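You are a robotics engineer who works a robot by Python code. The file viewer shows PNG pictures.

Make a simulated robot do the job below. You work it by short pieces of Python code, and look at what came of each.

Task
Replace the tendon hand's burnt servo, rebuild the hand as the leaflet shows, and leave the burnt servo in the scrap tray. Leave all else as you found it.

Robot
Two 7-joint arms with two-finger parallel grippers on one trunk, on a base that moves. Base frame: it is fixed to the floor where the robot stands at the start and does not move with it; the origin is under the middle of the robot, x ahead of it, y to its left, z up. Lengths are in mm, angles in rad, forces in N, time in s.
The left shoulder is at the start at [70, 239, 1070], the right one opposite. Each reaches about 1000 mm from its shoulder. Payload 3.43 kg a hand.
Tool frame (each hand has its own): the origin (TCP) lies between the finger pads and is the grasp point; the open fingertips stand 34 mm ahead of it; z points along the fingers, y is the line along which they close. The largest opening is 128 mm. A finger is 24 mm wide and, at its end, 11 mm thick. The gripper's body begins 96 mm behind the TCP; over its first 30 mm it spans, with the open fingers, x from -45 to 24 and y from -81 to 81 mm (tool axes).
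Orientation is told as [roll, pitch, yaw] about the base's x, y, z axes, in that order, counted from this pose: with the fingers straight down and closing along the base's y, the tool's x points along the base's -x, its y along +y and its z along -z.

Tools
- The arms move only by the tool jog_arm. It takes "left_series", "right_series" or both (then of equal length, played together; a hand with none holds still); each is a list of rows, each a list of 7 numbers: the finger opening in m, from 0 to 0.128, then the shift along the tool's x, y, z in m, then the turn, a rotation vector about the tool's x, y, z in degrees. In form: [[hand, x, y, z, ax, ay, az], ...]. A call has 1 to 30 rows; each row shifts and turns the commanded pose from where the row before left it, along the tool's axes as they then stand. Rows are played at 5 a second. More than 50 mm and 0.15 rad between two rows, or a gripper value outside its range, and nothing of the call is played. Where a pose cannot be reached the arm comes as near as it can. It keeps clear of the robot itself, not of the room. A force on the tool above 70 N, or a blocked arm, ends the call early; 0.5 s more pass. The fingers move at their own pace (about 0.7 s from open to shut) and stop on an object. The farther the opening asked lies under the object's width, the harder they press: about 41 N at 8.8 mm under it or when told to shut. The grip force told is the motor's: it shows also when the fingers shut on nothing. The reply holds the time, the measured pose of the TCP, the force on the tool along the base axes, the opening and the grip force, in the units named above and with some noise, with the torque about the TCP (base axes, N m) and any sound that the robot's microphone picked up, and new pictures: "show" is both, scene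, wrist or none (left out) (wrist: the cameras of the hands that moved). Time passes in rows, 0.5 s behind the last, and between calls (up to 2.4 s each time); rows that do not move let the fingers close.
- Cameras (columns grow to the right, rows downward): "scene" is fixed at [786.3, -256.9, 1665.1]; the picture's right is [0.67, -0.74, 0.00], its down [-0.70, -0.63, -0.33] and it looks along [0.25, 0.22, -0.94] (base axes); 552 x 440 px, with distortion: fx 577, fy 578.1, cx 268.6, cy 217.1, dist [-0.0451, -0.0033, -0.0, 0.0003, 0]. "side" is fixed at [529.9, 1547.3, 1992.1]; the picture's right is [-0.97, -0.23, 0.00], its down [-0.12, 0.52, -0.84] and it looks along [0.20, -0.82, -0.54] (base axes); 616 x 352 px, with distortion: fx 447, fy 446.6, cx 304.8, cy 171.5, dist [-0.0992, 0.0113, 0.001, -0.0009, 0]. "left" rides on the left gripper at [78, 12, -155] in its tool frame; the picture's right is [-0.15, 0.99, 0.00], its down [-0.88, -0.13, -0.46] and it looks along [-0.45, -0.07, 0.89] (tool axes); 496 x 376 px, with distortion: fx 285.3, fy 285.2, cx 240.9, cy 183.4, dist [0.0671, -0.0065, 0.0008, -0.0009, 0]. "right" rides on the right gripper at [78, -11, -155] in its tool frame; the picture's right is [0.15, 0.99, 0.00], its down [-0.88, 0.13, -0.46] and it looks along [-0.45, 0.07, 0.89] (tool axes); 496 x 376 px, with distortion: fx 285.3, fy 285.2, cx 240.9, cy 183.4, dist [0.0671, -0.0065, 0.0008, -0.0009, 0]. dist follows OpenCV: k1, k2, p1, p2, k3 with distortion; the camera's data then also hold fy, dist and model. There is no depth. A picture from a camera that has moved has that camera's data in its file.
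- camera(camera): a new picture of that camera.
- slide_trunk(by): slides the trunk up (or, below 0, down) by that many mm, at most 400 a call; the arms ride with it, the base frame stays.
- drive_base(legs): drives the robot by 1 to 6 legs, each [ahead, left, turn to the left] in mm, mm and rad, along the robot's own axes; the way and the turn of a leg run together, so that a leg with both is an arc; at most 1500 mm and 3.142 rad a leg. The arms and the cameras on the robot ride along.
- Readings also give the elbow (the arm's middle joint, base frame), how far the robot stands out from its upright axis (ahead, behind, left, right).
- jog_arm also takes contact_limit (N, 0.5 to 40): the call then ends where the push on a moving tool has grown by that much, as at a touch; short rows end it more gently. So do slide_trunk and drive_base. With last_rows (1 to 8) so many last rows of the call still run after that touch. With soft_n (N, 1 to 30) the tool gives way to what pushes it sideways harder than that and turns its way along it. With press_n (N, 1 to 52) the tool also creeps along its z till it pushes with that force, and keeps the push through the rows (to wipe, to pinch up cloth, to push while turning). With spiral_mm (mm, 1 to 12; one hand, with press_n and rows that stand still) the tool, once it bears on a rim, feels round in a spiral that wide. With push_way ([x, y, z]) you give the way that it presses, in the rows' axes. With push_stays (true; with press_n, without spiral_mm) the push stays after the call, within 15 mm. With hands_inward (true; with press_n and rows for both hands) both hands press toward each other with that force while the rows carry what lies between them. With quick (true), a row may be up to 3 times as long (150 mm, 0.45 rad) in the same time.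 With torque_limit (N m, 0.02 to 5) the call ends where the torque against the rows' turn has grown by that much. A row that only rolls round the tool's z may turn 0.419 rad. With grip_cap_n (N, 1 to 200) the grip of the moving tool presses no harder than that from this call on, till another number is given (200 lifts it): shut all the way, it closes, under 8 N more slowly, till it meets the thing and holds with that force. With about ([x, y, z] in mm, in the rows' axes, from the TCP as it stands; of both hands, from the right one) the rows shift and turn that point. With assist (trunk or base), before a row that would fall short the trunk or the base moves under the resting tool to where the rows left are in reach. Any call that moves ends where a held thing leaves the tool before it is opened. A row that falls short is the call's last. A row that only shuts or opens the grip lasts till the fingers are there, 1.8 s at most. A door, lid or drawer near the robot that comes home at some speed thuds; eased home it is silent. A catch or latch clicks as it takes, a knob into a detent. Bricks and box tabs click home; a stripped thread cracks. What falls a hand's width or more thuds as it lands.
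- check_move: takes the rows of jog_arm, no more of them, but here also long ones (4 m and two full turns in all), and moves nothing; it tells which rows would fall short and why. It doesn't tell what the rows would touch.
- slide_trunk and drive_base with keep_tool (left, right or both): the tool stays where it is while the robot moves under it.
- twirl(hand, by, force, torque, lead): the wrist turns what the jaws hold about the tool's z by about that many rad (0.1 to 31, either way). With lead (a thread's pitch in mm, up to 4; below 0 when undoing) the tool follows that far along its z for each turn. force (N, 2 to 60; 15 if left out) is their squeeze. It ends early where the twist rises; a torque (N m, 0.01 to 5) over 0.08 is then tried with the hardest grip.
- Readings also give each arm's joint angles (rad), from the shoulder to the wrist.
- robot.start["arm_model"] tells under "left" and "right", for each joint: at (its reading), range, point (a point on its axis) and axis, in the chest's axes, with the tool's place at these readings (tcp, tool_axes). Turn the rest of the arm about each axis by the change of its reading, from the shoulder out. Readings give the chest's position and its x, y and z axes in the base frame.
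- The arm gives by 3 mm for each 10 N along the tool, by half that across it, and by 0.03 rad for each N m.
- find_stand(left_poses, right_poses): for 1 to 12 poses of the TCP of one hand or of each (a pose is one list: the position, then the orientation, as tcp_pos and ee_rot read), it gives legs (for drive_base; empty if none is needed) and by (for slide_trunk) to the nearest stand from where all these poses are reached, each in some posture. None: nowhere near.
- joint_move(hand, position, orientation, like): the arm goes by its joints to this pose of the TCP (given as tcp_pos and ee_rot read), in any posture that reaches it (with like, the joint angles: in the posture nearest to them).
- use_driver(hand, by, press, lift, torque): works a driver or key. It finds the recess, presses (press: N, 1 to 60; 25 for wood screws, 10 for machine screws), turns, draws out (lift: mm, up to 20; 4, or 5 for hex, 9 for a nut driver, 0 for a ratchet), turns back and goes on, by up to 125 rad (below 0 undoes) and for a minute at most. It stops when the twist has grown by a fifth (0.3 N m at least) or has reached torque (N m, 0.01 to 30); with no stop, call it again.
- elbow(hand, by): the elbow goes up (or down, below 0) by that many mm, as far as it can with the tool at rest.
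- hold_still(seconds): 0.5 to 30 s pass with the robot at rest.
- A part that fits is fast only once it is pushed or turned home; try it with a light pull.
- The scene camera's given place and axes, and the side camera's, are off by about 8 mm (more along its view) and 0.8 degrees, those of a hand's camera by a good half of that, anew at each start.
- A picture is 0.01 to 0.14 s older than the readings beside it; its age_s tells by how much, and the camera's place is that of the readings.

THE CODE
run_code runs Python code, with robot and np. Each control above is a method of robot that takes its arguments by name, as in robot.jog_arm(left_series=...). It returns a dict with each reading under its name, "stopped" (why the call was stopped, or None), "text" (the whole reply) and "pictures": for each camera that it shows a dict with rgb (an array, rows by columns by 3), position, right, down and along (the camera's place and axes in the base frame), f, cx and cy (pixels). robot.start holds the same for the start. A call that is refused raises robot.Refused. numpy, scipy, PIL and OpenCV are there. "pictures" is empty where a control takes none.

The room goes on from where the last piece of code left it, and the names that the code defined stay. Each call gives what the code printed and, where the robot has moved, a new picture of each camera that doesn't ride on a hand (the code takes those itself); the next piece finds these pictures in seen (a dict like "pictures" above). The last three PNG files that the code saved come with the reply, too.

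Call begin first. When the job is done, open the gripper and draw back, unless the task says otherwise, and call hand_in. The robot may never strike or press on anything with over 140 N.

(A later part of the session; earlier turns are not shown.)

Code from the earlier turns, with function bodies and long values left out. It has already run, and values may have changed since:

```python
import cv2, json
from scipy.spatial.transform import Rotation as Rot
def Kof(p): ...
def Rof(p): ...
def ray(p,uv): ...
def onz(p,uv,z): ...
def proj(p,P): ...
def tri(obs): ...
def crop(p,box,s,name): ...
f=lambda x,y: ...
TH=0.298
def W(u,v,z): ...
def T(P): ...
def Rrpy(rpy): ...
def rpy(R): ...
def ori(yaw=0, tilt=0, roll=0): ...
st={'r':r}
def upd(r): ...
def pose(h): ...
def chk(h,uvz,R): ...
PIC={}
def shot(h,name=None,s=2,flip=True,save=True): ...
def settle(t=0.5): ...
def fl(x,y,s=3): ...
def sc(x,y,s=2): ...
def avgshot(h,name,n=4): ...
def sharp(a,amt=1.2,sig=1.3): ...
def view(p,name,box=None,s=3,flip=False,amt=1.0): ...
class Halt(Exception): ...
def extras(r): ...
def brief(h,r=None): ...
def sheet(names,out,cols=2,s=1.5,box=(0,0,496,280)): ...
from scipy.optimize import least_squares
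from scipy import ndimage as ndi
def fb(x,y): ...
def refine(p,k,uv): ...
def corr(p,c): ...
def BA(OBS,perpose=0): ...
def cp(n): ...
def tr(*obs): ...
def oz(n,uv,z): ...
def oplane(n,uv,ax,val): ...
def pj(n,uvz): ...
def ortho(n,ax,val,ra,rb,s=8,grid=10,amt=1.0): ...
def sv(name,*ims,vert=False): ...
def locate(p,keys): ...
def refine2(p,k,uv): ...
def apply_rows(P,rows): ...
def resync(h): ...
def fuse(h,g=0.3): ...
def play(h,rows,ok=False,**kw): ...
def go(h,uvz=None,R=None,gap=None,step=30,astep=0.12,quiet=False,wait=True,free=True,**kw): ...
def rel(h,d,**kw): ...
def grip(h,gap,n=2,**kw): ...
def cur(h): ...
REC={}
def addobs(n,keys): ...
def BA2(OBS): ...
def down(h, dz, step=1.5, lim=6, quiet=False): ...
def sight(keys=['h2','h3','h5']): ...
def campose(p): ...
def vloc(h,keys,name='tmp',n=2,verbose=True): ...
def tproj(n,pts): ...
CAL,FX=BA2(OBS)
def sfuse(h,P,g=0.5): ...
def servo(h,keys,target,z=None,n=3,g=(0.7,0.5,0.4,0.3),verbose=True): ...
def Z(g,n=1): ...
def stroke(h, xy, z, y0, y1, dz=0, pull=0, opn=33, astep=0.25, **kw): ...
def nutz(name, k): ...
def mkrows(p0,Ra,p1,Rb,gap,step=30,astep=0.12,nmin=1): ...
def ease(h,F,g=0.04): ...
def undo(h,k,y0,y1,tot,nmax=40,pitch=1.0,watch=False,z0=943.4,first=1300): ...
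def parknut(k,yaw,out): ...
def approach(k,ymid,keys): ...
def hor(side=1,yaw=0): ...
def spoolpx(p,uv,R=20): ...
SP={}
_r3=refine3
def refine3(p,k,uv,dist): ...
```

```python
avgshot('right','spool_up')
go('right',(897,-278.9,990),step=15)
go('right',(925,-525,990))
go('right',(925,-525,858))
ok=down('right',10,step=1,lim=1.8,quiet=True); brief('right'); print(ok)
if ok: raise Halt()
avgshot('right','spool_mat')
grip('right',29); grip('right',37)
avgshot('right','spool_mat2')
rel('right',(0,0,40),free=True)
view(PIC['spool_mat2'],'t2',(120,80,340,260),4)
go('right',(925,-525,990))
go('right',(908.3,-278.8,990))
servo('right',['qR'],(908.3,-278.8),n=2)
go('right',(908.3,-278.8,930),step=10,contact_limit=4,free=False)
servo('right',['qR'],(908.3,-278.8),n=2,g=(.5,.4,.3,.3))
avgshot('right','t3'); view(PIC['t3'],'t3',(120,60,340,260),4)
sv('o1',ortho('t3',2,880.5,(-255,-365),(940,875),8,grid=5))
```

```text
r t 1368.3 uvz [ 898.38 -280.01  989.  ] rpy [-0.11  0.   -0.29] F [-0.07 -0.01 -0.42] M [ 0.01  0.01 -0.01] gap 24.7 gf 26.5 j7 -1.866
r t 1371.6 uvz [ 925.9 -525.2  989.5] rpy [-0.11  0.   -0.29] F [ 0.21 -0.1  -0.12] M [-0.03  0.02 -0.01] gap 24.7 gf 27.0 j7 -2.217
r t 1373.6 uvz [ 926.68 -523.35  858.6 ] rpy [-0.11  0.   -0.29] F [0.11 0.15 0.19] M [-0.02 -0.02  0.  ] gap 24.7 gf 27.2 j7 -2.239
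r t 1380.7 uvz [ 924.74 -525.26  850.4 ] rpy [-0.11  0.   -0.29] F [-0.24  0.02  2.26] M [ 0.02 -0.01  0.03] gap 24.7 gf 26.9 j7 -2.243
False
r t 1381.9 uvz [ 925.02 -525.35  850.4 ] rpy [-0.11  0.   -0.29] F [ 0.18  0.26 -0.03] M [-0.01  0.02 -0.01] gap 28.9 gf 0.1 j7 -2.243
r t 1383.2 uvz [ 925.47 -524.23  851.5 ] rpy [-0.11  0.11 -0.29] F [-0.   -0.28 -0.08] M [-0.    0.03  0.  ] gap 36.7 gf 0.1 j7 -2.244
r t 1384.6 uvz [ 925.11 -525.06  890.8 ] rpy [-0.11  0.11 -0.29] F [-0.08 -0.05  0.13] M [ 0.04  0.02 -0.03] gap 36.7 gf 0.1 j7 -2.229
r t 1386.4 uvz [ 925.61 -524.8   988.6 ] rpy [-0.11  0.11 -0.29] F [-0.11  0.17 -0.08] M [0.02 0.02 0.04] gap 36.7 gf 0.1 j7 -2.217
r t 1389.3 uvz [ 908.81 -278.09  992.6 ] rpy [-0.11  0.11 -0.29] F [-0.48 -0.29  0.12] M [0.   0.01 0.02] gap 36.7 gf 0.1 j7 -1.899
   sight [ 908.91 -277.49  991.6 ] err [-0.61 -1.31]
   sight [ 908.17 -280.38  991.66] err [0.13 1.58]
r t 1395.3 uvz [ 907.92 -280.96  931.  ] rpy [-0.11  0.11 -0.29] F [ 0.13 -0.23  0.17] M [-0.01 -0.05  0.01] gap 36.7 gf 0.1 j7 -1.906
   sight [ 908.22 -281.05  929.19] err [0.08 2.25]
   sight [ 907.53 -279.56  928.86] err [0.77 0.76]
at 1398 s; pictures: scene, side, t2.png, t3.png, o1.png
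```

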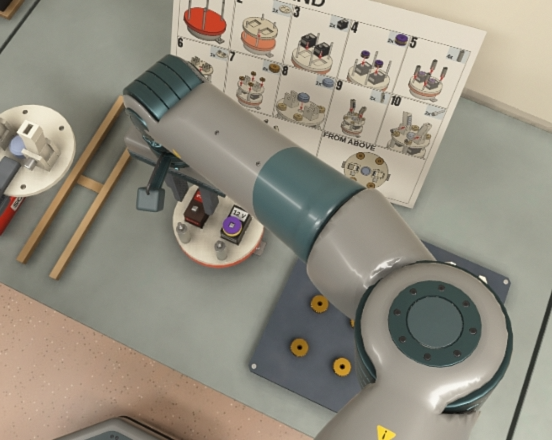

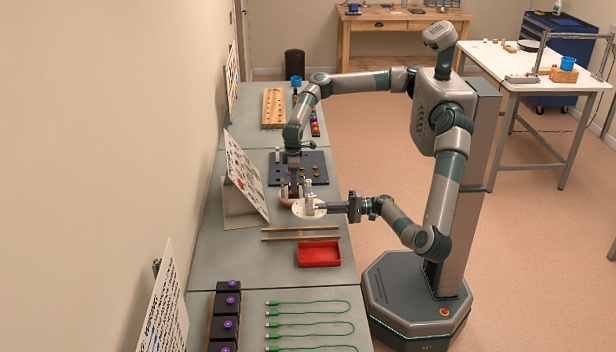

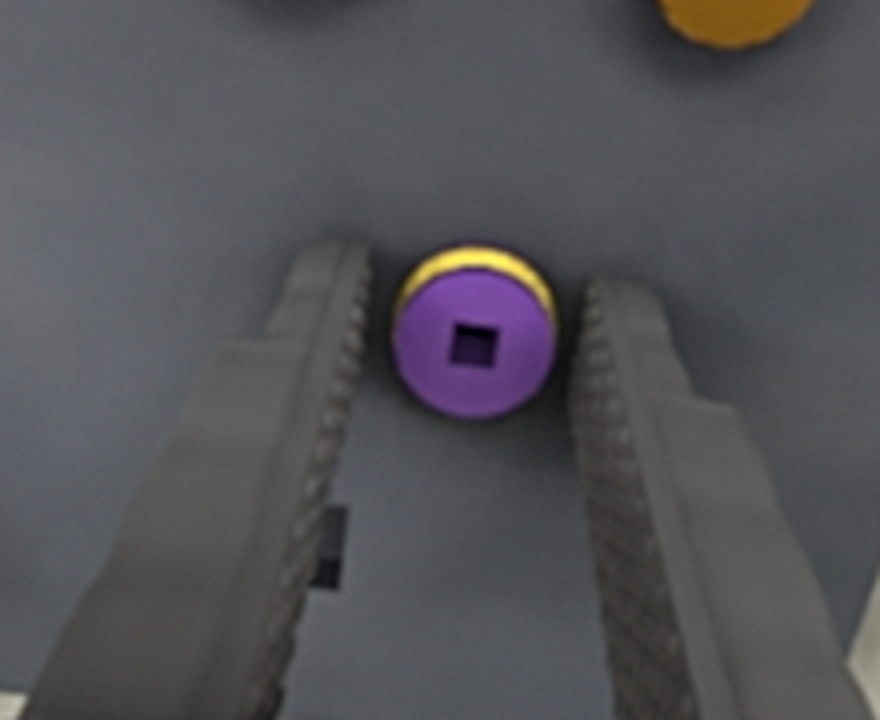

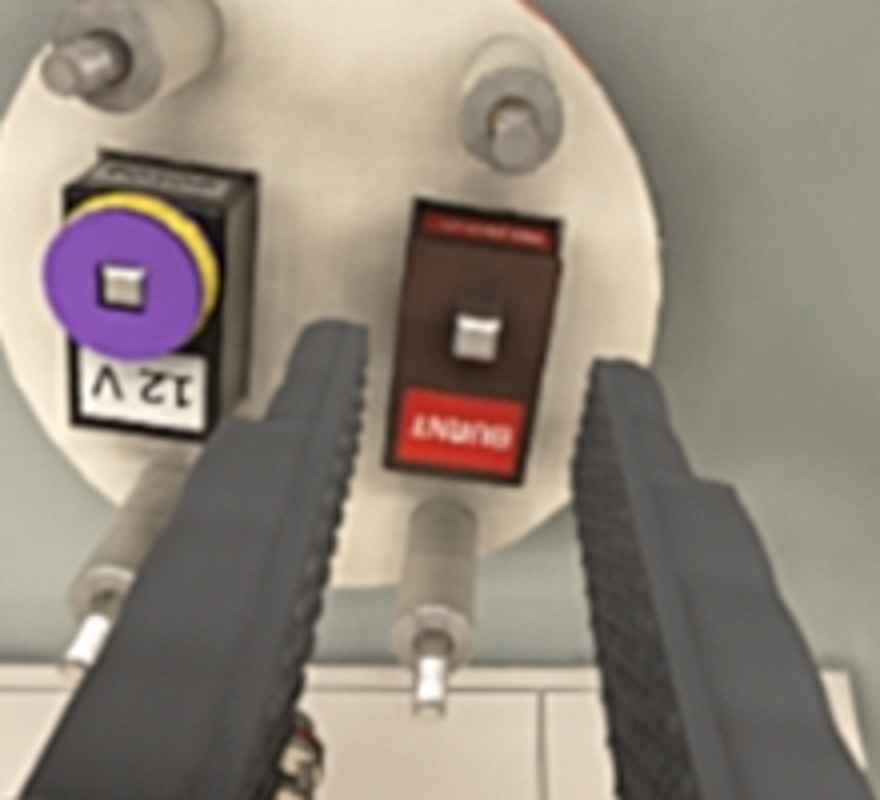

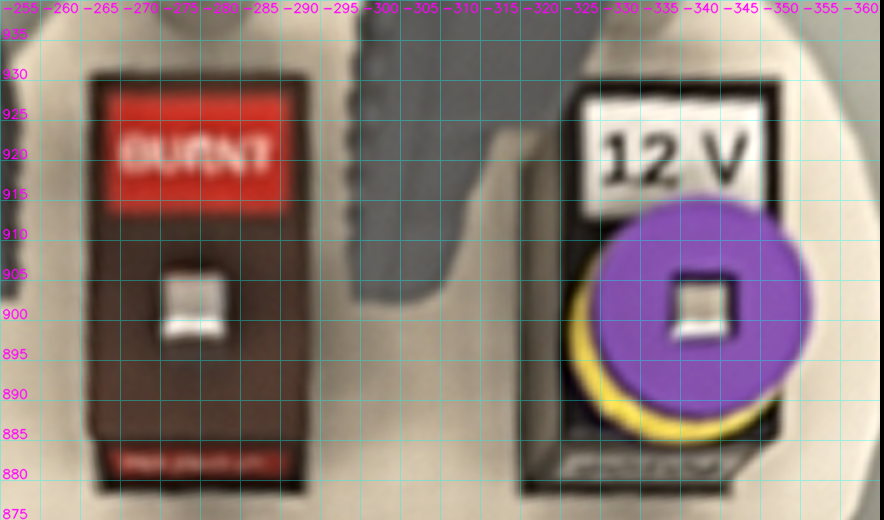

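```python
go('right',(908.3,-278.8,894),step=5,contact_limit=4,free=False)
print(vloc('right',['qR']))
grip('right',31); grip('right',0)
REC['servo']=vloc('right',['qR'],'servo_in'); REC['servo_rpy']=st['r']['right_ee_rot']
for i in range(9):
    rel('right',(0,0,1.5))
    F=T(st['r']['right_mean force'])
    if np.abs(F).max()>16: break
vloc('right',['qR'],'servo_up'); view(PIC['servo_in'],'t1',(100,60,340,260),4); view(PIC['servo_up'],'t2',(100,60,340,260),4)
```

```text
r t 1400.5 uvz [ 908.93 -276.66  895.3 ] rpy [-0.11  0.11 -0.29] F [ 0.14 -0.11  0.28] M [-0.01 -0.02  0.  ] gap 36.7 gf 0.2 j7 -1.918
   qR [130.4 149.4] [-0.36  0.54]
  by sight [ 908.06 -277.51  893.82] cmd [ 908.34 -278.79  893.96]
[ 908.06 -277.51  893.82]
r t 1401.7 uvz [ 908.55 -276.86  895.1 ] rpy [-0.11 -0.11 -0.29] F [0.13 0.15 0.02] M [0.01 0.01 0.03] gap 30.9 gf 0.0 j7 -1.913
r t 1403.0 uvz [ 908.78 -276.83  895.1 ] rpy [-0.17  0.11 -0.29] F [-1.29 -1.61  0.7 ] M [-0.02  0.01 -0.01] gap 27.3 gf 27.3 j7 -1.916
   qR [132.2 150.2] [-0.53 -0.2 ]
  by sight [ 907.74 -278.46  893.67] cmd [ 908.34 -278.79  893.96]
r t 1403.8 uvz [ 908.9  -276.76  895.6 ] rpy [-0.34  0.11 -0.17] F [-0.83 -1.65 -1.33] M [-0.08  0.02 -0.03] gap 27.3 gf 27.4 j7 -1.916
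r t 1404.9 uvz [ 908.44 -277.56  896.5 ] rpy [-0.29  0.06 -0.23] F [-0.83 -2.14 -1.22] M [-0.12  0.06 -0.02] gap 27.3 gf 27.0 j7 -1.916
r t 1405.9 uvz [ 908.7  -277.74  898.3 ] rpy [-0.23  0.11 -0.29] F [-0.69 -2.07 -1.42] M [-0.12  0.05  0.  ] gap 27.3 gf 26.6 j7 -1.915
r t 1407.0 uvz [ 908.54 -277.59  899.  ] rpy [-0.52  0.11 -0.29] F [-0.49 -2.74 -1.37] M [-0.14  0.02  0.02] gap 27.3 gf 27.1 j7 -1.913
r t 1408.1 uvz [ 908.24 -276.87  902.3 ] rpy [-0.17  0.   -0.23] F [ 0.23  0.01 -0.75] M [ 0.01  0.03 -0.02] gap 27.3 gf 27.1 j7 -1.913
r t 1409.4 uvz [ 908.85 -277.27  904.3 ] rpy [-0.17  0.   -0.23] F [ 0.34  0.36 -0.34] M [-0.   -0.01  0.  ] gap 27.3 gf 27.8 j7 -1.913
r t 1410.4 uvz [ 909.45 -277.35  905.8 ] rpy [-0.17  0.   -0.23] F [ 0.24  0.24 -0.41] M [ 0.04  0.02 -0.04] gap 27.3 gf 27.2 j7 -1.913
r t 1411.3 uvz [ 908.81 -277.05  906.  ] rpy [-0.17  0.   -0.23] F [ 0.27  0.63 -0.82] M [0.02 0.03 0.04] gap 27.3 gf 27.5 j7 -1.913
r t 1412.3 uvz [ 908.71 -276.7   908.4 ] rpy [-0.17  0.   -0.23] F [ 0.1  -0.11 -0.95] M [ 0.01 -0.01  0.02] gap 27.3 gf 27.4 j7 -1.913
   qR [138.8 141.2] [-0.14  0.8 ]
  by sight [ 908.02 -277.55  908.22] cmd [ 908.36 -278.76  907.46]
at 1412 s; pictures: scene, side, t1.png, t2.png
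```

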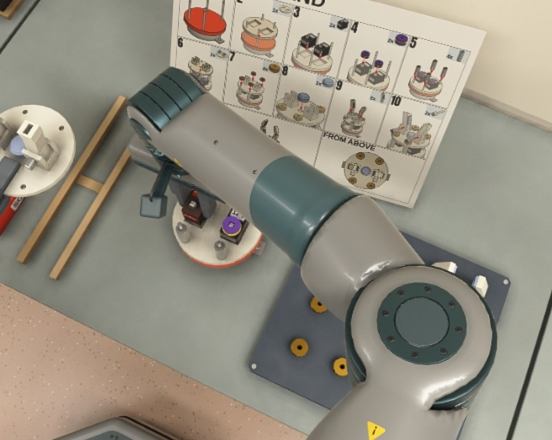

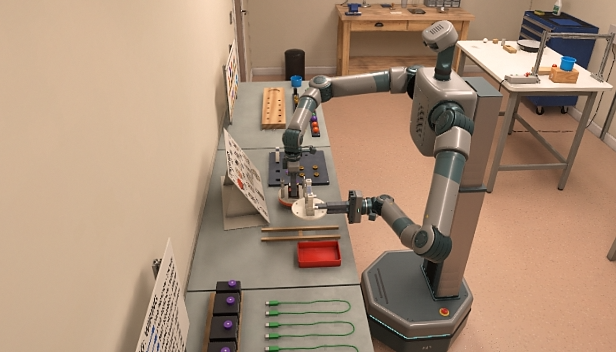

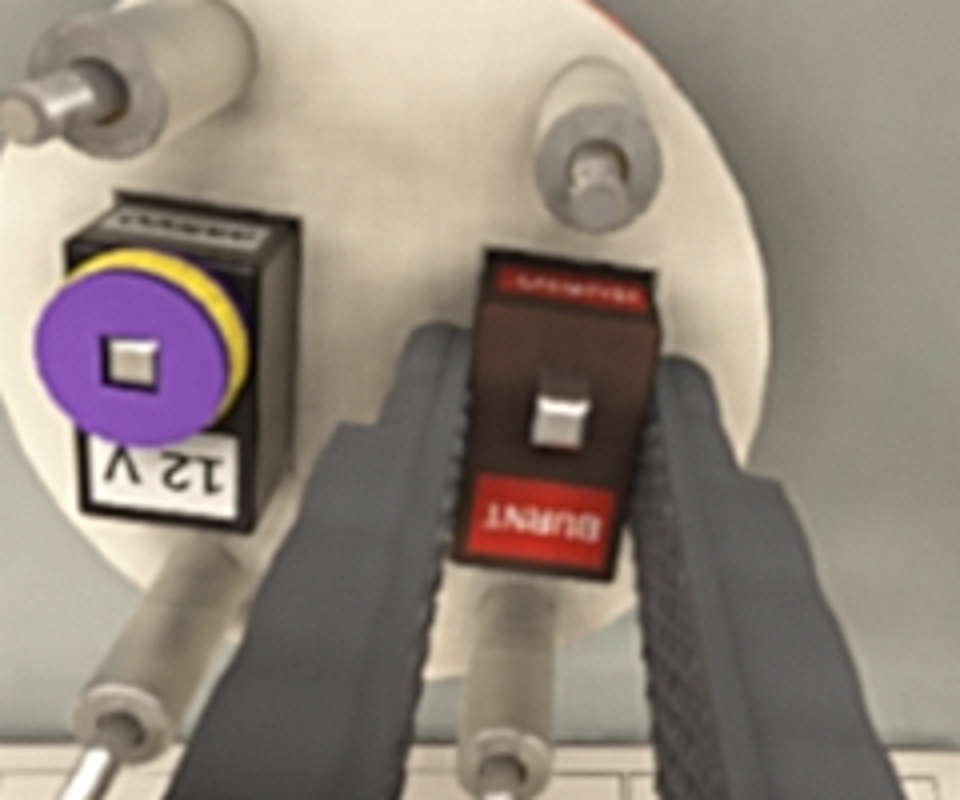

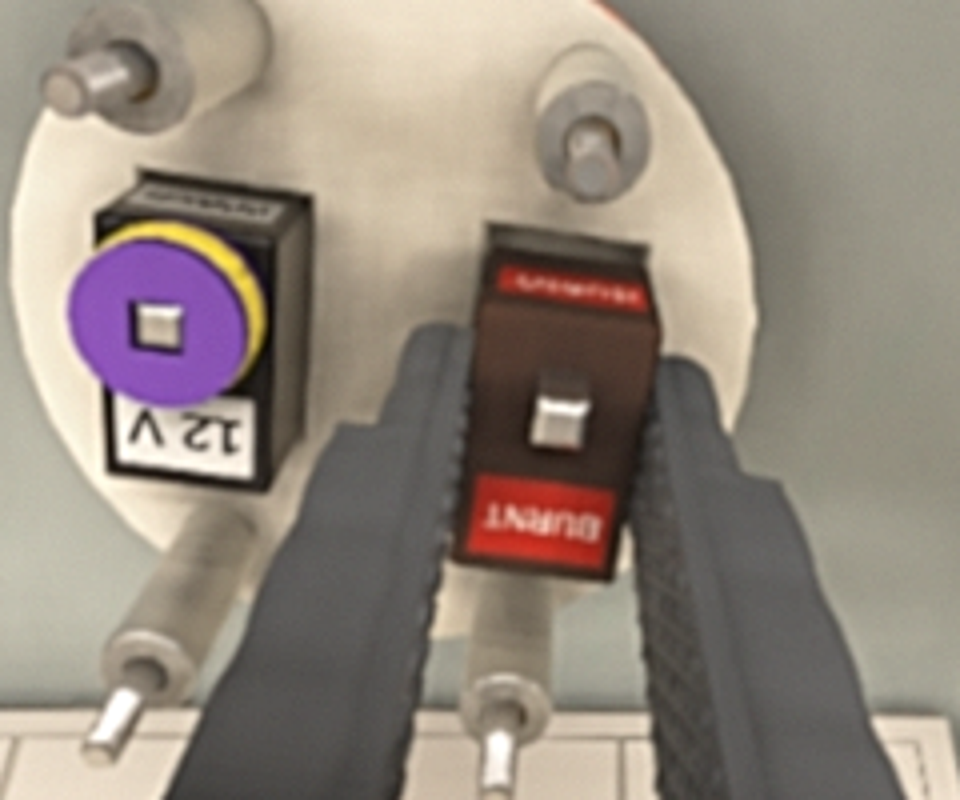

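```python
rel('right',(0,-0.6,0))
go('right',(908.3,-279.4,995),step=10,contact_limit=5)
go('right',(945,-300,995)); avgshot('right','pocket')
go('right',(790,-628,995))
go('right',(790,-628,870))
ok=down('right',12,step=1,lim=1.8,quiet=True); brief('right'); print(ok)
if ok: raise Halt()
REC['burnt_mat']=campose(avgshot('right','burnt_mat'))
grip('right',32); grip('right',42)
rel('right',(0,0,70),free=True)
go('right',(860,-700,950),ori(-180,0),astep=0.14)
vloc('right',['h6','h5'],'n1'); view(PIC['n1'],'t2',(120,20,380,240),4)
sv('o1',ortho('pocket',2,853,(-255,-365),(940,875),8,grid=5),ortho('n1',2,849,(-675,-735),(900,830),8,grid=5))
```

```text
r t 1413.3 uvz [ 907.74 -277.13  908.6 ] rpy [-0.17  0.   -0.23] F [ 0.36 -0.13 -0.69] M [ 0.04 -0.02  0.02] gap 27.3 gf 27.6 j7 -1.911
r t 1417.8 uvz [ 907.75 -276.41  995.1 ] rpy [-0.17  0.   -0.23] F [-0.05 -0.03 -0.48] M [0. 0. 0.] gap 27.3 gf 27.7 j7 -1.894
r t 1419.2 uvz [ 945.19 -300.98  996.2 ] rpy [ 0.   -0.06 -0.23] F [ 0.32 -0.19 -0.51] M [-0.02 -0.    0.  ] gap 27.3 gf 28.0 j7 -2.019
r t 1423.5 uvz [ 790.58 -627.58  993.  ] rpy [ 0.11 -0.06 -0.34] F [ 0.15 -0.12 -0.35] M [ 0.02 -0.04  0.02] gap 27.3 gf 27.4 j7 -2.147
r t 1425.5 uvz [ 790.44 -627.02  869.7 ] rpy [ 0.11 -0.06 -0.34] F [-0.19  0.19 -0.07] M [ 0.    0.01 -0.01] gap 27.3 gf 27.0 j7 -2.131
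r t 1432.1 uvz [ 790.51 -627.14  864.2 ] rpy [ 0.   -0.06 -0.34] F [ 0.46 -0.74  2.37] M [-0.04  0.02  0.01] gap 27.3 gf 27.8 j7 -2.129
False
r t 1433.6 uvz [ 789.46 -628.18  864.  ] rpy [ 0.   -0.06 -0.34] F [0.08 0.08 0.08] M [-0.01 -0.01 -0.03] gap 31.7 gf 0.2 j7 -2.129
r t 1434.6 uvz [ 789.16 -627.77  864.  ] rpy [ 0.    0.06 -0.34] F [-0.06 -0.08  0.1 ] M [-0.02 -0.03  0.01] gap 41.8 gf 0.0 j7 -2.129
r t 1436.8 uvz [ 789.76 -627.85  933.3 ] rpy [ 0.    0.06 -0.34] F [-0.07 -0.23  0.24] M [-0.01  0.02  0.  ] gap 41.8 gf 0.1 j7 -2.142
r t 1443.3 uvz [ 860.73 -700.28  949.2 ] rpy [   0.     -0.11 -179.91] F [-0.15  0.11  0.16] M [0.02 0.02 0.04] gap 41.8 gf 0.0 j7 0.684
   h6 [237.2 154.2] [1.48 0.12]
   h5 [172.9  72.6] [ 1.05 -0.02]
  by sight [ 860.97 -699.92  949.62] cmd [ 860.25 -700.09  949.77]
at 1443 s; pictures: scene, side, t2.png, o1.png
```

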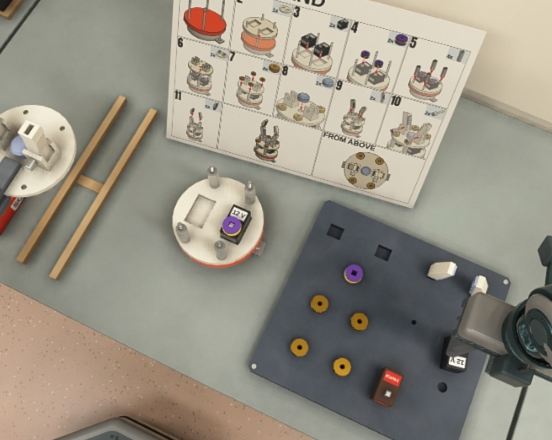

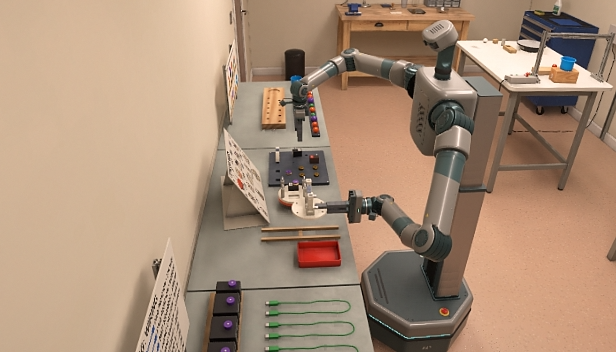

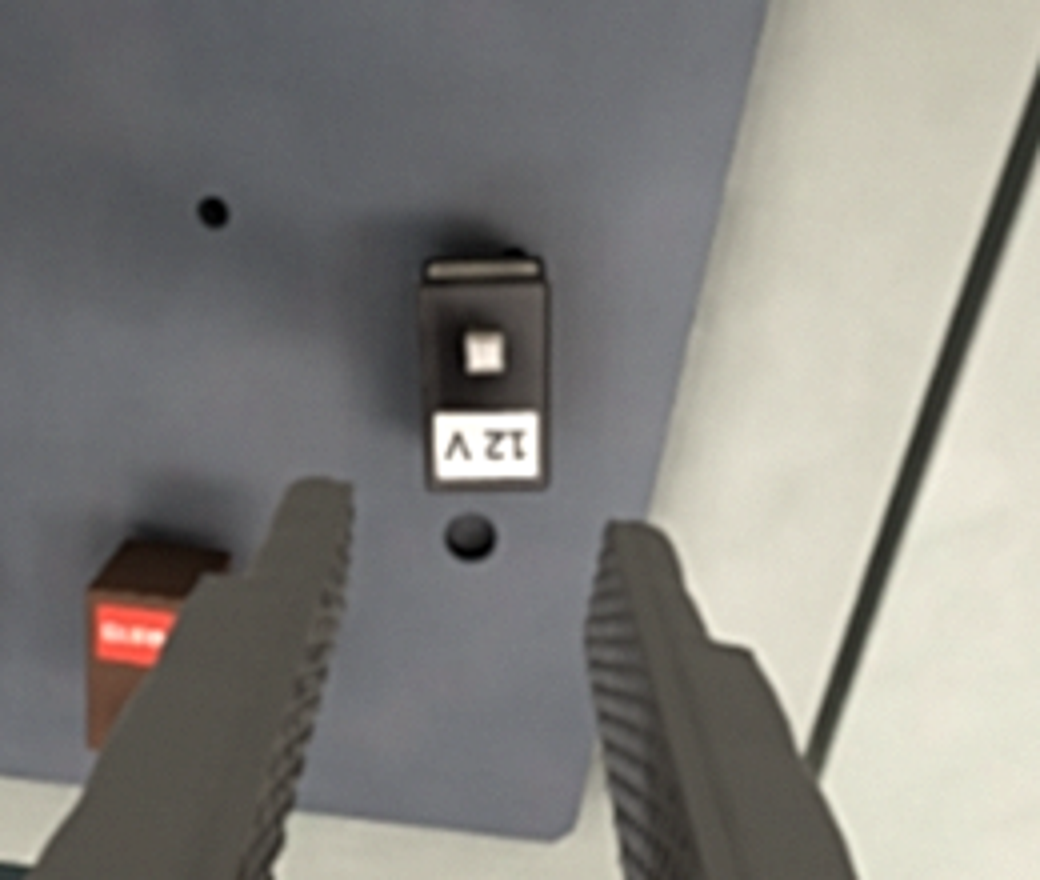

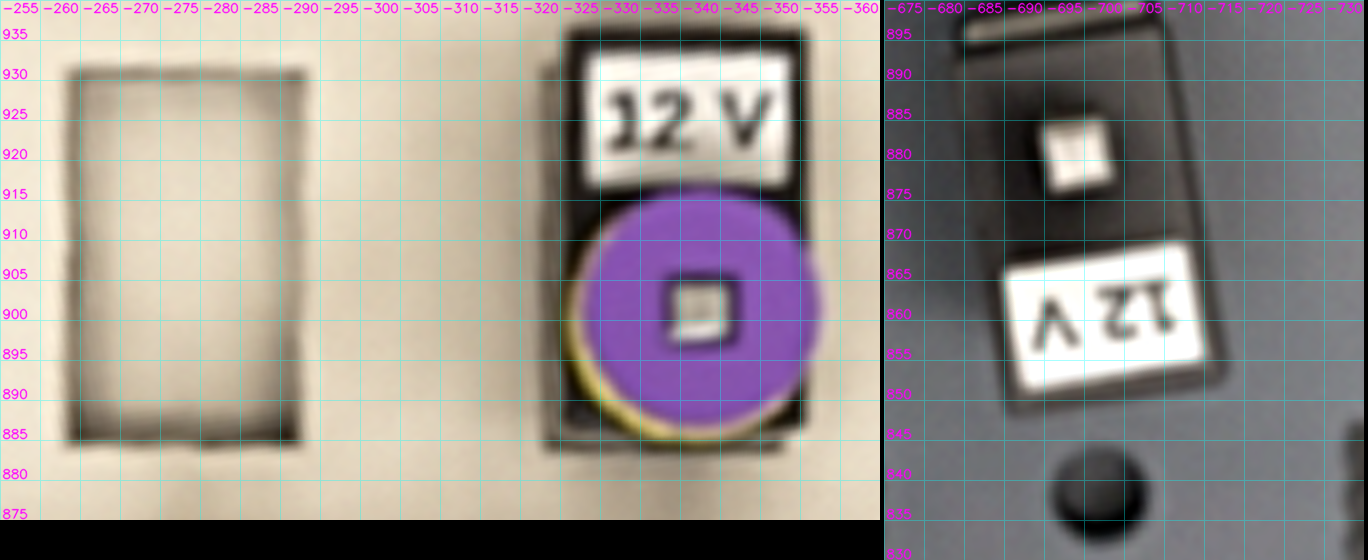

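```python
def toolortho(n,zt,rx=(30,-30),ry=(-25,25),s=8):
    # picture on the plane z=zt of the tool frame; rows: x, columns: y
    p=PIC[n]; P,R=campose(p); Y,X=np.meshgrid(np.arange(ry[0],ry[1],1/s),np.arange(rx[0],rx[1],-1/s))
    Q=np.stack([X,Y,np.full_like(X,zt)],-1).reshape(-1,3); uv=proj(cp(p),P+(R@Q.T).T).reshape(*X.shape,2).astype(np.float32)
    return cv2.remap(p['rgb'],uv[...,0],uv[...,1],cv2.INTER_CUBIC),X,Y
def rectfit(m,X,Y):
    m=ndi.binary_fill_holes(m); x=X[m];y=Y[m]; cx,cy=x.mean(),y.mean()
    best=None
    e=m&~ndi.binary_erosion(m); xe,ye=X[e]-cx,Y[e]-cy
    def f(q):
        a,hx,hy=q; xr=xe*np.cos(a)+ye*np.sin(a); yr=-xe*np.sin(a)+ye*np.cos(a)
        return np.maximum(np.abs(xr)-hx,np.abs(yr)-hy)
    s=least_squares(f,[0,x.std()*1.73,y.std()*1.73],loss='soft_l1',f_scale=.2)
    return np.array([cx,cy,np.degrees(s.x[0]),2*s.x[1],2*s.x[2]])
def label(n,zt,red=False,rx=(30,-45),ry=(-25,25)):
    im,X,Y=toolortho(n,zt,rx,ry); im=im.astype(float)
    g=im[...,0] if red else im.mean(2); lo,hi=np.percentile(g,25),np.percentile(g,96)
    m=g>(lo+hi)/2
    if red: m=(im[...,0]>125)&(ndi.binary_dilation(im[...,0]-im[...,1]>60,iterations=12))
    m=ndi.binary_fill_holes(m); lab,k=ndi.label(m); c=np.bincount(lab.ravel()); c[0]=0
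    cand=[i for i in np.where((c>200*64)&(c<480*64))[0]]
    m=lab==cand[int(np.argmin([np.hypot(X[lab==i].mean()+12,Y[lab==i].mean()) for i in cand]))]
    return rectfit(m,X,Y)
print('burnt in hand',label('servo_in',13.8,True),label('servo_up',13.8,True),label('burnt_mat',13.8,True))
print('new',label('n1',949.6-850,False))
sv('o1',toolortho('servo_in',13.8,(30,-45))[0],toolortho('n1',99.6,(30,-45))[0])
```

```text
burnt in hand [-13.04  -0.35  -0.37  13.85  21.02] [-13.04  -0.3   -0.34  14.15  21.26] [-13.28  -0.48  -1.08  13.35  20.6 ]
new [ 0.97  2.38 -9.62 14.74 23.02]
at 1443 s; pictures: o1.png
```

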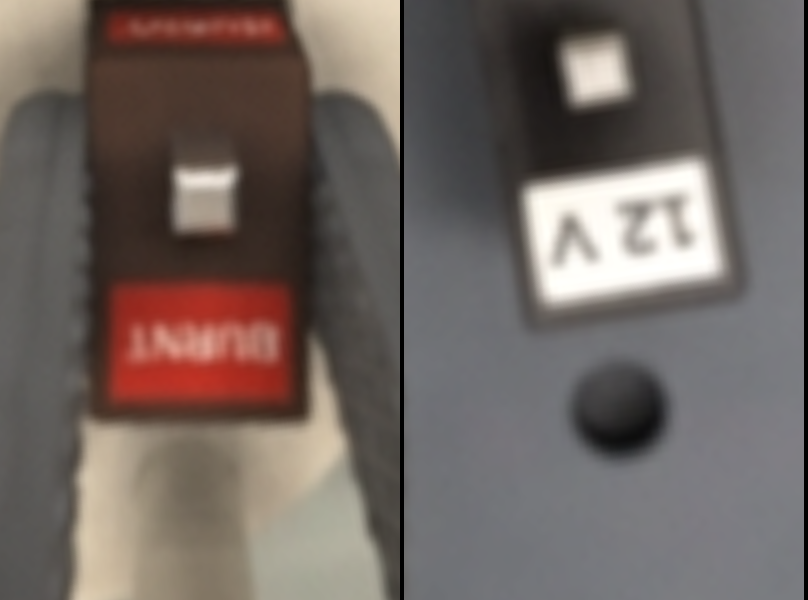

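```python
def aim_label(n,ztop=850):
    P,R=campose(PIC[n]); L=label(n,P[2]-ztop); a=np.radians(L[2]+0.35)
    R2=R@Rot.from_euler('z',a).as_matrix(); Q=P+R@np.array([L[0],L[1],0])+R2@np.array([13.04,0.33,0])
    yaw=np.degrees(rpy(R2)[2]-TH); print('label',L,'-> uv',T(Q)[:2],'d',T(Q-P)[:2],'yaw',yaw)
    return T(Q-P)[:2],yaw
d,yaw=aim_label('n1')
go('right',(*(cur('right')[:2]+d+[0.7,0.2]),950),ori(yaw))
go('right',(*cur('right')[:2],895),step=15)
avgshot('right','n2'); d,yaw2=aim_label('n2')
go('right',(*(cur('right')[:2]+0.8*d),864.5),ori(yaw2),step=6,contact_limit=4,free=False)
avgshot('right','n3'); d,yaw3=aim_label('n3')
view(PIC['n3'],'t2',(100,60,340,260),4)
```

```text
label [ 0.97  2.38 -9.63 14.74 23.02] -> uv [ 873.6  -700.59] d [13.89 -0.62] yaw -170.77197193681647
r t 1444.7 uvz [ 875.95 -700.77  949.7 ] rpy [  -0.17   -0.06 -170.91] F [-0.07 -0.13 -0.15] M [-0.02 -0.03  0.01] gap 41.8 gf 0.1 j7 0.497
r t 1446.8 uvz [ 873.69 -699.97  894.4 ] rpy [  -0.17   -0.06 -171.03] F [-0.29 -0.42  0.37] M [ 0.02 -0.02  0.01] gap 41.8 gf 0.0 j7 0.494
label [-12.55   0.6   -0.49  14.87  22.74] -> uv [ 873.77 -700.53] d [ 0.63 -0.81] yaw -170.8160413392013
r t 1449.1 uvz [ 875.37 -702.69  865.1 ] rpy [  -0.17   -0.06 -171.03] F [ 0.22 -0.19  0.22] M [ 0.03 -0.02 -0.02] gap 41.8 gf 0.0 j7 0.48
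label [-14.5   -1.52  -0.46  15.09  22.99] -> uv [ 873.51 -700.82] d [-1.63  0.97] yaw -170.90559633252667
at 1449 s; pictures: scene, side, t2.png
```

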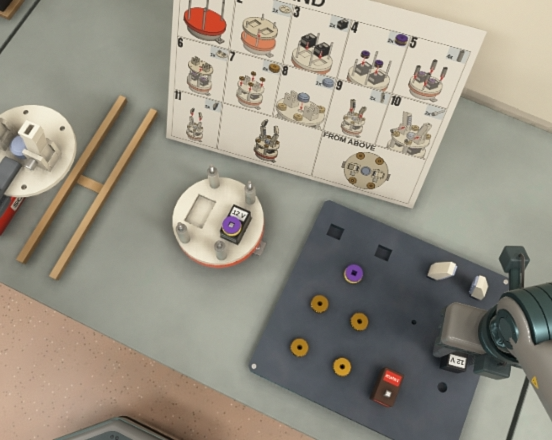

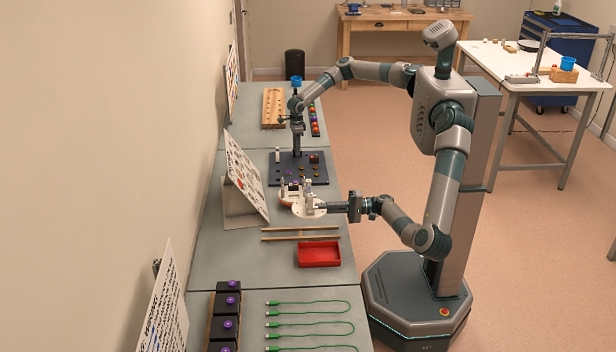

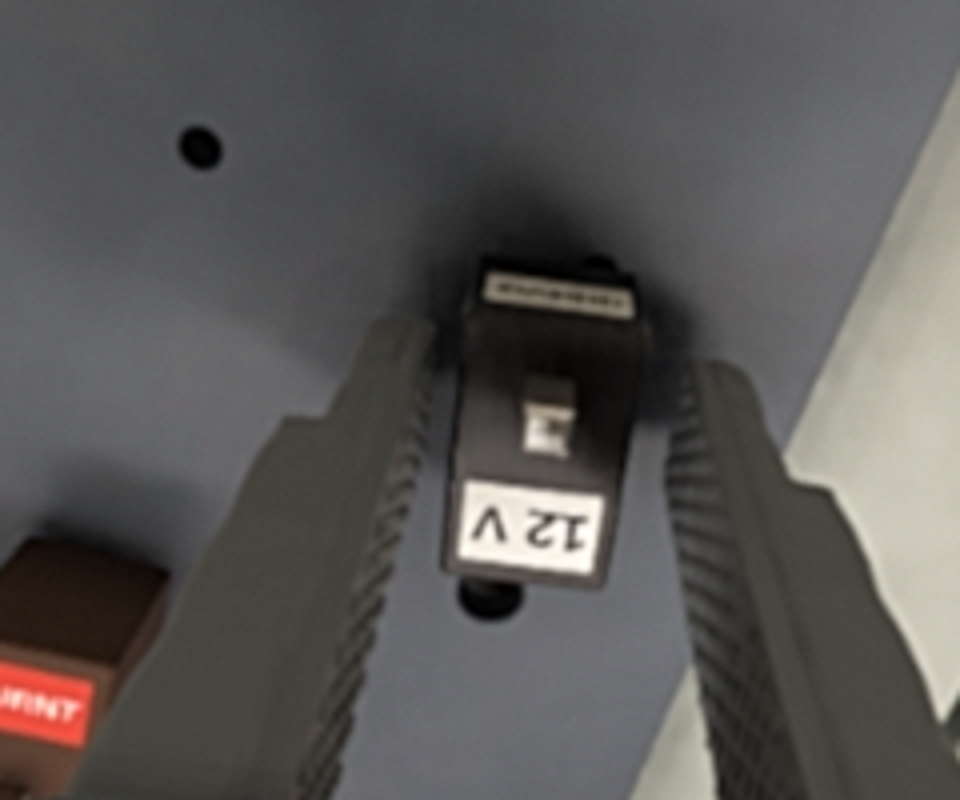

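```python
rel('right',(-1.3,0.8,-0.3))
grip('right',32); grip('right',0)
rel('right',(0,0,10),step=3)
avgshot('right','new_in'); Lnew=label('new_in',13.8); print(Lnew)
go('right',(860,-690,1000),step=20)
go('right',(860,-600,1000),ori(-0.2),astep=0.12)
go('right',(908,-279.1,1000))
avgshot('right','new_in2'); print(label('new_in2',13.8))
a=PIC['servo_up']['rgb'][110:220,190:290]; b=PIC['new_in2']['rgb'][110:220,190:290]
sv('o1',*[cv2.resize(sharp(x),None,fx=6,fy=6,interpolation=cv2.INTER_CUBIC) for x in(a,b)])
```

```text
r t 1450.3 uvz [ 875.01 -700.8   863.4 ] rpy [  -0.06   -0.06 -171.03] F [ 0.1  -0.06 -0.28] M [ 0.02 -0.02  0.02] gap 41.8 gf 0.0 j7 0.485
r t 1452.0 uvz [ 874.07 -700.09  862.7 ] rpy [  -0.11   -0.29 -170.57] F [-0.02  0.2   0.09] M [0. 0. 0.] gap 32.5 gf 0.1 j7 0.475
r t 1453.4 uvz [ 873.55 -700.77  864.  ] rpy [   0.17   -0.23 -170.68] F [0.02 0.1  0.07] M [-0.    0.02  0.01] gap 27.6 gf 27.5 j7 0.48
r t 1455.0 uvz [ 872.56 -701.93  874.3 ] rpy [   0.17   -0.23 -170.68] F [ 0.64  0.33 -0.58] M [ 0.02 -0.02  0.02] gap 27.6 gf 27.6 j7 0.485
[-13.74  -0.02   0.64  14.8   22.79]
r t 1457.4 uvz [ 858.69 -690.24  999.4 ] rpy [   0.17   -0.23 -170.68] F [ 0.04  0.25 -0.68] M [-0.01 -0.02  0.01] gap 27.6 gf 27.8 j7 0.545
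r t 1463.4 uvz [ 858.44 -601.46 1001.2 ] rpy [ 0.06  0.17 -0.29] F [ 0.4   0.04 -0.63] M [ 0.03  0.02 -0.01] gap 27.6 gf 28.0 j7 -2.218
r t 1466.7 uvz [ 906.58 -276.15  999.7 ] rpy [ 0.11 -0.11 -0.34] F [-0.11  0.2  -0.81] M [ 0.02  0.   -0.01] gap 27.6 gf 27.8 j7 -1.888
[-13.94  -1.23   0.48  12.9   19.  ]
at 1467 s; pictures: scene, side, o1.png
```

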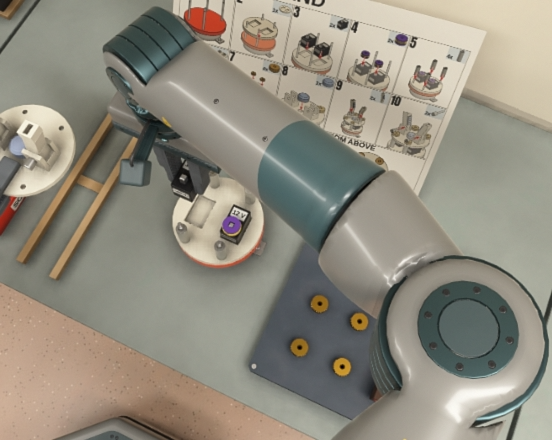

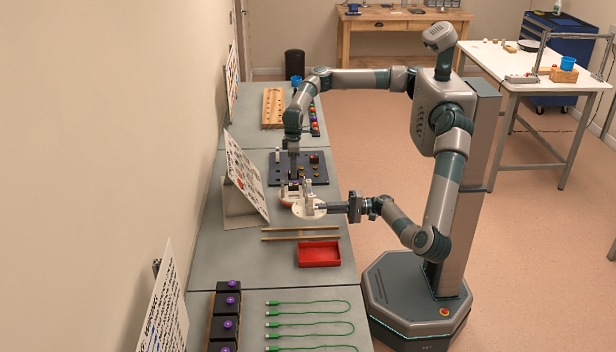

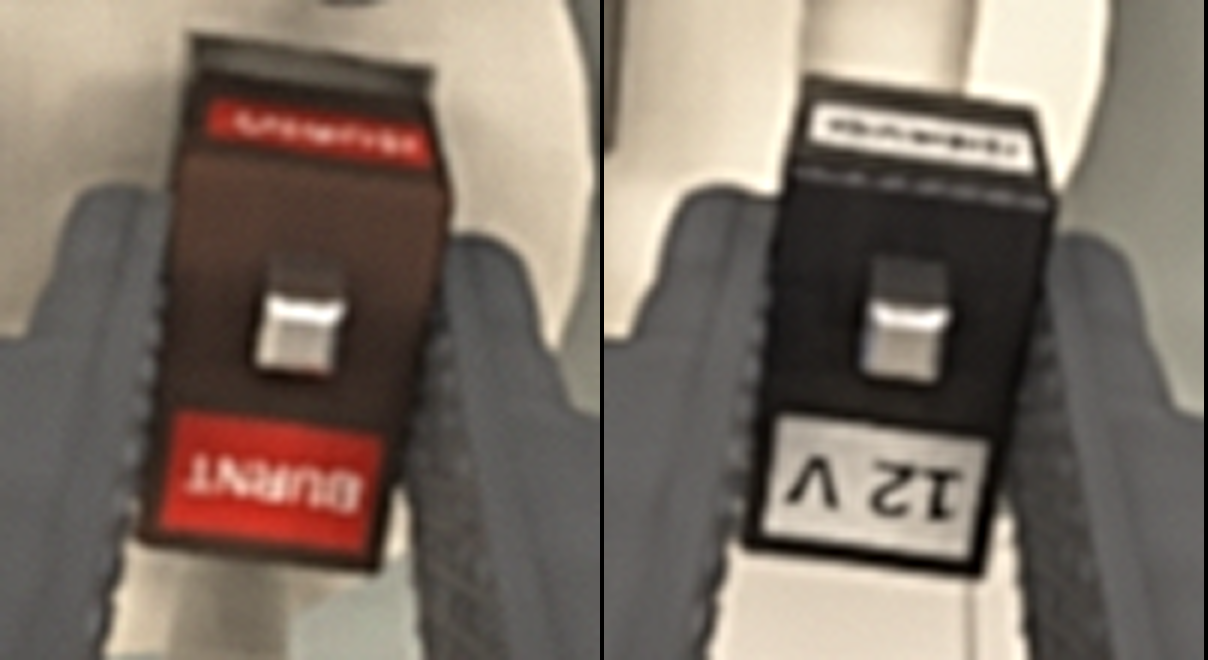

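```python
tg=(907.3,-279.0)
servo('right',['qR'],tg,n=2)
go('right',(*tg,950),step=10,contact_limit=4,free=False)
servo('right',['qR'],tg,n=1,g=(.5,))
go('right',(*tg,906),step=6,contact_limit=4,free=False)
servo('right',['qR'],tg,n=3,g=(.5,.4,.3,.3))
vloc('right',['qR'],'t2'); view(PIC['t2'],'t2',(100,60,340,260),4)
ok=down('right',14,step=1.4,lim=2.5); print(ok)
vloc('right',['qR'],'t3'); view(PIC['t3'],'t3',(100,60,340,260),4)
```

```text
sight [ 907.4  -276.6   998.73] err [-0.1 -2.4]
   sight [ 907.16 -279.69  999.64] err [0.14 0.69]
r t 1472.4 uvz [ 908.28 -280.13  949.6 ] rpy [ 0.11 -0.11 -0.34] F [-0.34 -0.28 -0.52] M [0.   0.   0.02] gap 27.6 gf 27.5 j7 -1.899
   sight [ 907.62 -281.47  949.17] err [-0.32  2.47]
r t 1476.3 uvz [ 907.43 -278.82  906.  ] rpy [ 0.11 -0.11 -0.34] F [-0.28 -0.19 -0.52] M [ 0.02 -0.01  0.01] gap 27.6 gf 28.0 j7 -1.909
   sight [ 906.68 -278.89  907.57] err [ 0.62 -0.11]
   sight [ 906.68 -279.04  907.1 ] err [0.62 0.04]
   sight [ 908.16 -280.09  904.68] err [-0.86  1.09]
   qR [139.8 143.8] [-0.36 -0.03]
  by sight [ 907.8  -279.31  904.95] cmd [ 907.29 -279.02  906.03]
r t 1480.6 uvz [ 908.22 -278.96  905.8 ] rpy [ 0.11 -0.11 -0.34] F [-0.33 -0.16 -0.76] M [-0.   -0.01 -0.02] gap 27.6 gf 27.3 j7 -1.911
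r t 1481.5 uvz [ 908.09 -279.75  904.  ] rpy [ 0.11 -0.11 -0.34] F [ 0.28 -0.36 -0.29] M [-0.01  0.01  0.  ] gap 27.6 gf 27.4 j7 -1.911
r t 1482.5 uvz [ 906.92 -278.77  903.6 ] rpy [ 0.11 -0.11 -0.34] F [ 0.04 -0.19 -0.66] M [ 0.01  0.01 -0.03] gap 27.6 gf 27.3 j7 -1.911
r t 1483.7 uvz [ 907.17 -278.63  901.8 ] rpy [ 0.11 -0.11 -0.34] F [-0.24  0.48 -0.64] M [ 0.01  0.02 -0.01] gap 27.6 gf 27.4 j7 -1.911
r t 1484.8 uvz [ 907.3  -278.57  899.5 ] rpy [ 0.11 -0.11 -0.34] F [-0.26 -0.06 -0.35] M [ 0.02  0.   -0.01] gap 27.6 gf 27.5 j7 -1.913
r t 1485.8 uvz [ 908.43 -279.65  898.9 ] rpy [ 0.11 -0.11 -0.34] F [-1.2   0.2  -0.44] M [ 0.03  0.04 -0.03] gap 27.6 gf 27.8 j7 -1.916
r t 1486.7 uvz [ 909.28 -278.24  897.1 ] rpy [ 0.11 -0.11 -0.34] F [-0.95  0.2  -0.46] M [-0.01  0.02 -0.03] gap 27.6 gf 27.6 j7 -1.916
r t 1487.7 uvz [ 906.95 -278.67  895.8 ] rpy [ 0.11 -0.11 -0.34] F [-0.19 -0.13 -0.54] M [ 0.02 -0.01  0.01] gap 27.6 gf 27.3 j7 -1.913
r t 1488.7 uvz [ 908.2  -278.01  892.9 ] rpy [ 0.11 -0.11 -0.34] F [-0.18 -0.01 -0.72] M [0.01 0.01 0.02] gap 27.6 gf 27.5 j7 -1.916
r t 1489.6 uvz [ 908.35 -277.53  892.8 ] rpy [ 0.11 -0.11 -0.34] F [-0.33 -0.54 -0.16] M [-0.03  0.04 -0.02] gap 27.6 gf 27.6 j7 -1.916
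True
   qR [132.1 151.7] [-0.8  -0.08]
  by sight [ 907.4  -278.85  892.86] cmd [ 907.28 -279.01  892.03]
at 1490 s; pictures: scene, side, t2.png, t3.png
```

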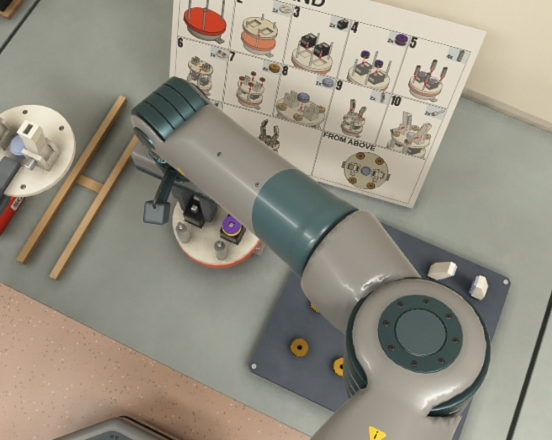

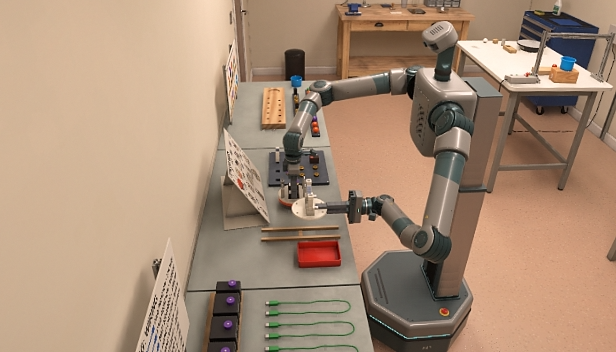

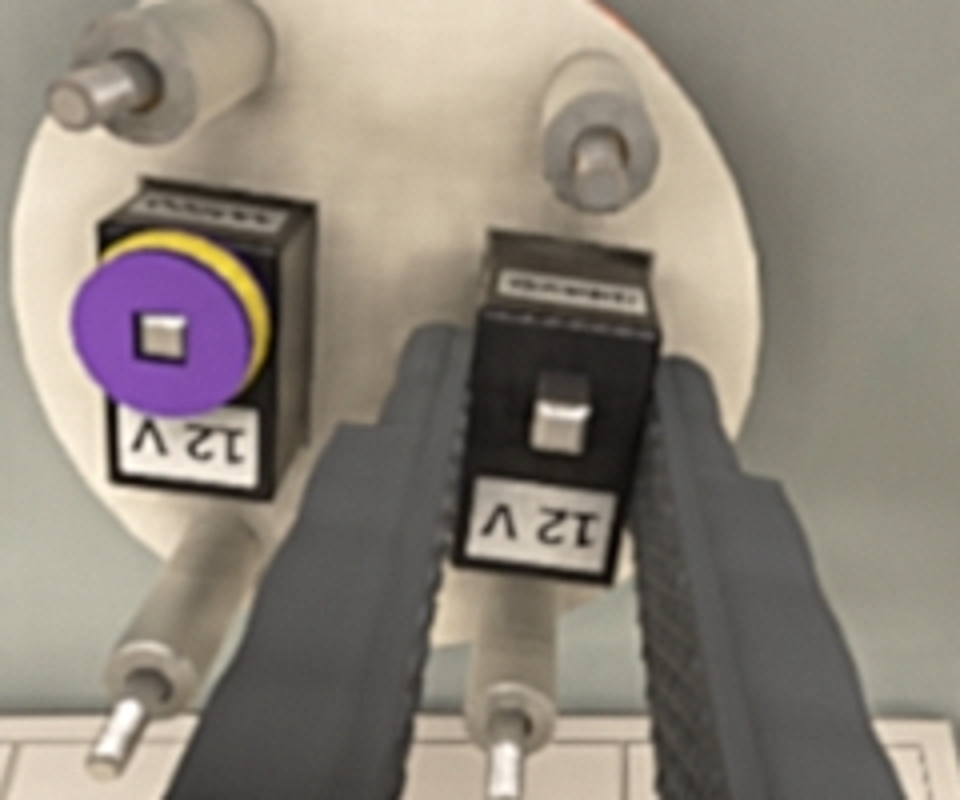

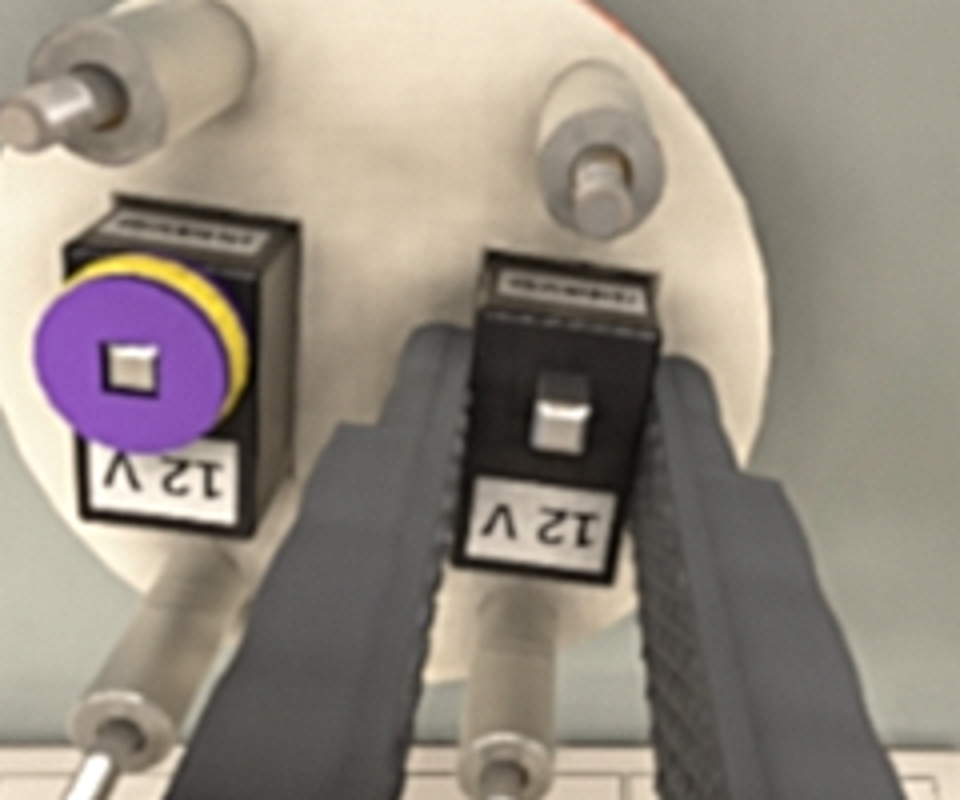

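```python
ok=down('right',4,step=0.8,lim=5); print(ok)
grip('right',32); grip('right',38)
rel('right',(0,0,40),step=10,free=True)
vloc('right',['qR'],'s_seated')
go('right',(945,-308,995),gap=60); vloc('right',['qR'],'s_top')
sv('o1',ortho('s_seated',2,880.5,(-255,-365),(940,875),8,grid=5),ortho('s_top',2,880.5,(-255,-365),(940,875),8,grid=5),vert=True)
```

```text
r t 1490.5 uvz [ 908.89 -277.8   893.3 ] rpy [-0.06 -0.23 -0.34] F [-1.24 -1.08  2.39] M [-0.06  0.01 -0.01] gap 27.6 gf 27.4 j7 -1.916
r t 1491.5 uvz [ 908.8  -277.77  893.3 ] rpy [-0.06 -0.23 -0.34] F [ 0.31 -1.53  4.91] M [-0.06 -0.02  0.  ] gap 27.6 gf 28.1 j7 -1.915
r t 1492.2 uvz [ 908.8  -277.77  893.3 ] rpy [-0.06 -0.23 -0.34] F [ 0.26 -1.5   4.91] M [-0.02 -0.01 -0.01] gap 27.6 gf 27.7 j7 -1.915
r t 1493.0 uvz [ 908.77 -277.87  893.3 ] rpy [ 0.23 -0.23 -0.29] F [-0.45  0.21  6.34] M [-0.1   0.06 -0.01] gap 27.6 gf 27.8 j7 -1.916
False
r t 1495.9 uvz [ 908.45 -277.88  893.1 ] rpy [-0.06  0.06 -0.34] F [-0.01 -0.72  0.15] M [-0.02  0.01 -0.02] gap 32.1 gf 0.1 j7 -1.916
r t 1497.1 uvz [ 909.09 -278.18  893.  ] rpy [-0.06  0.06 -0.34] F [-0.05 -0.14  0.01] M [-0.02 -0.02 -0.02] gap 38.2 gf 0.1 j7 -1.92
r t 1498.9 uvz [ 907.42 -278.5   930.4 ] rpy [-0.06  0.06 -0.34] F [0.43 0.03 0.05] M [ 0.01 -0.01  0.  ] gap 38.2 gf 0.0 j7 -1.904
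   qR [151.7 133. ] [-2.32 -0.2 ]
  by sight [ 906.07 -278.77  931.49] cmd [ 907.33 -278.87  929.3 ]
r t 1500.5 uvz [ 945.85 -308.72  994.9 ] rpy [ 0.06 -0.34 -0.34] F [-0.35  0.21  0.13] M [0.05 0.03 0.  ] gap 60.1 gf 0.1 j7 -2.021
   qR [210.5  67.2] [-1.3  0.5]
  by sight [ 945.49 -309.47  994.26] cmd [ 945.28 -308.19  994.95]
at 1501 s; pictures: scene, side, o1.png
```

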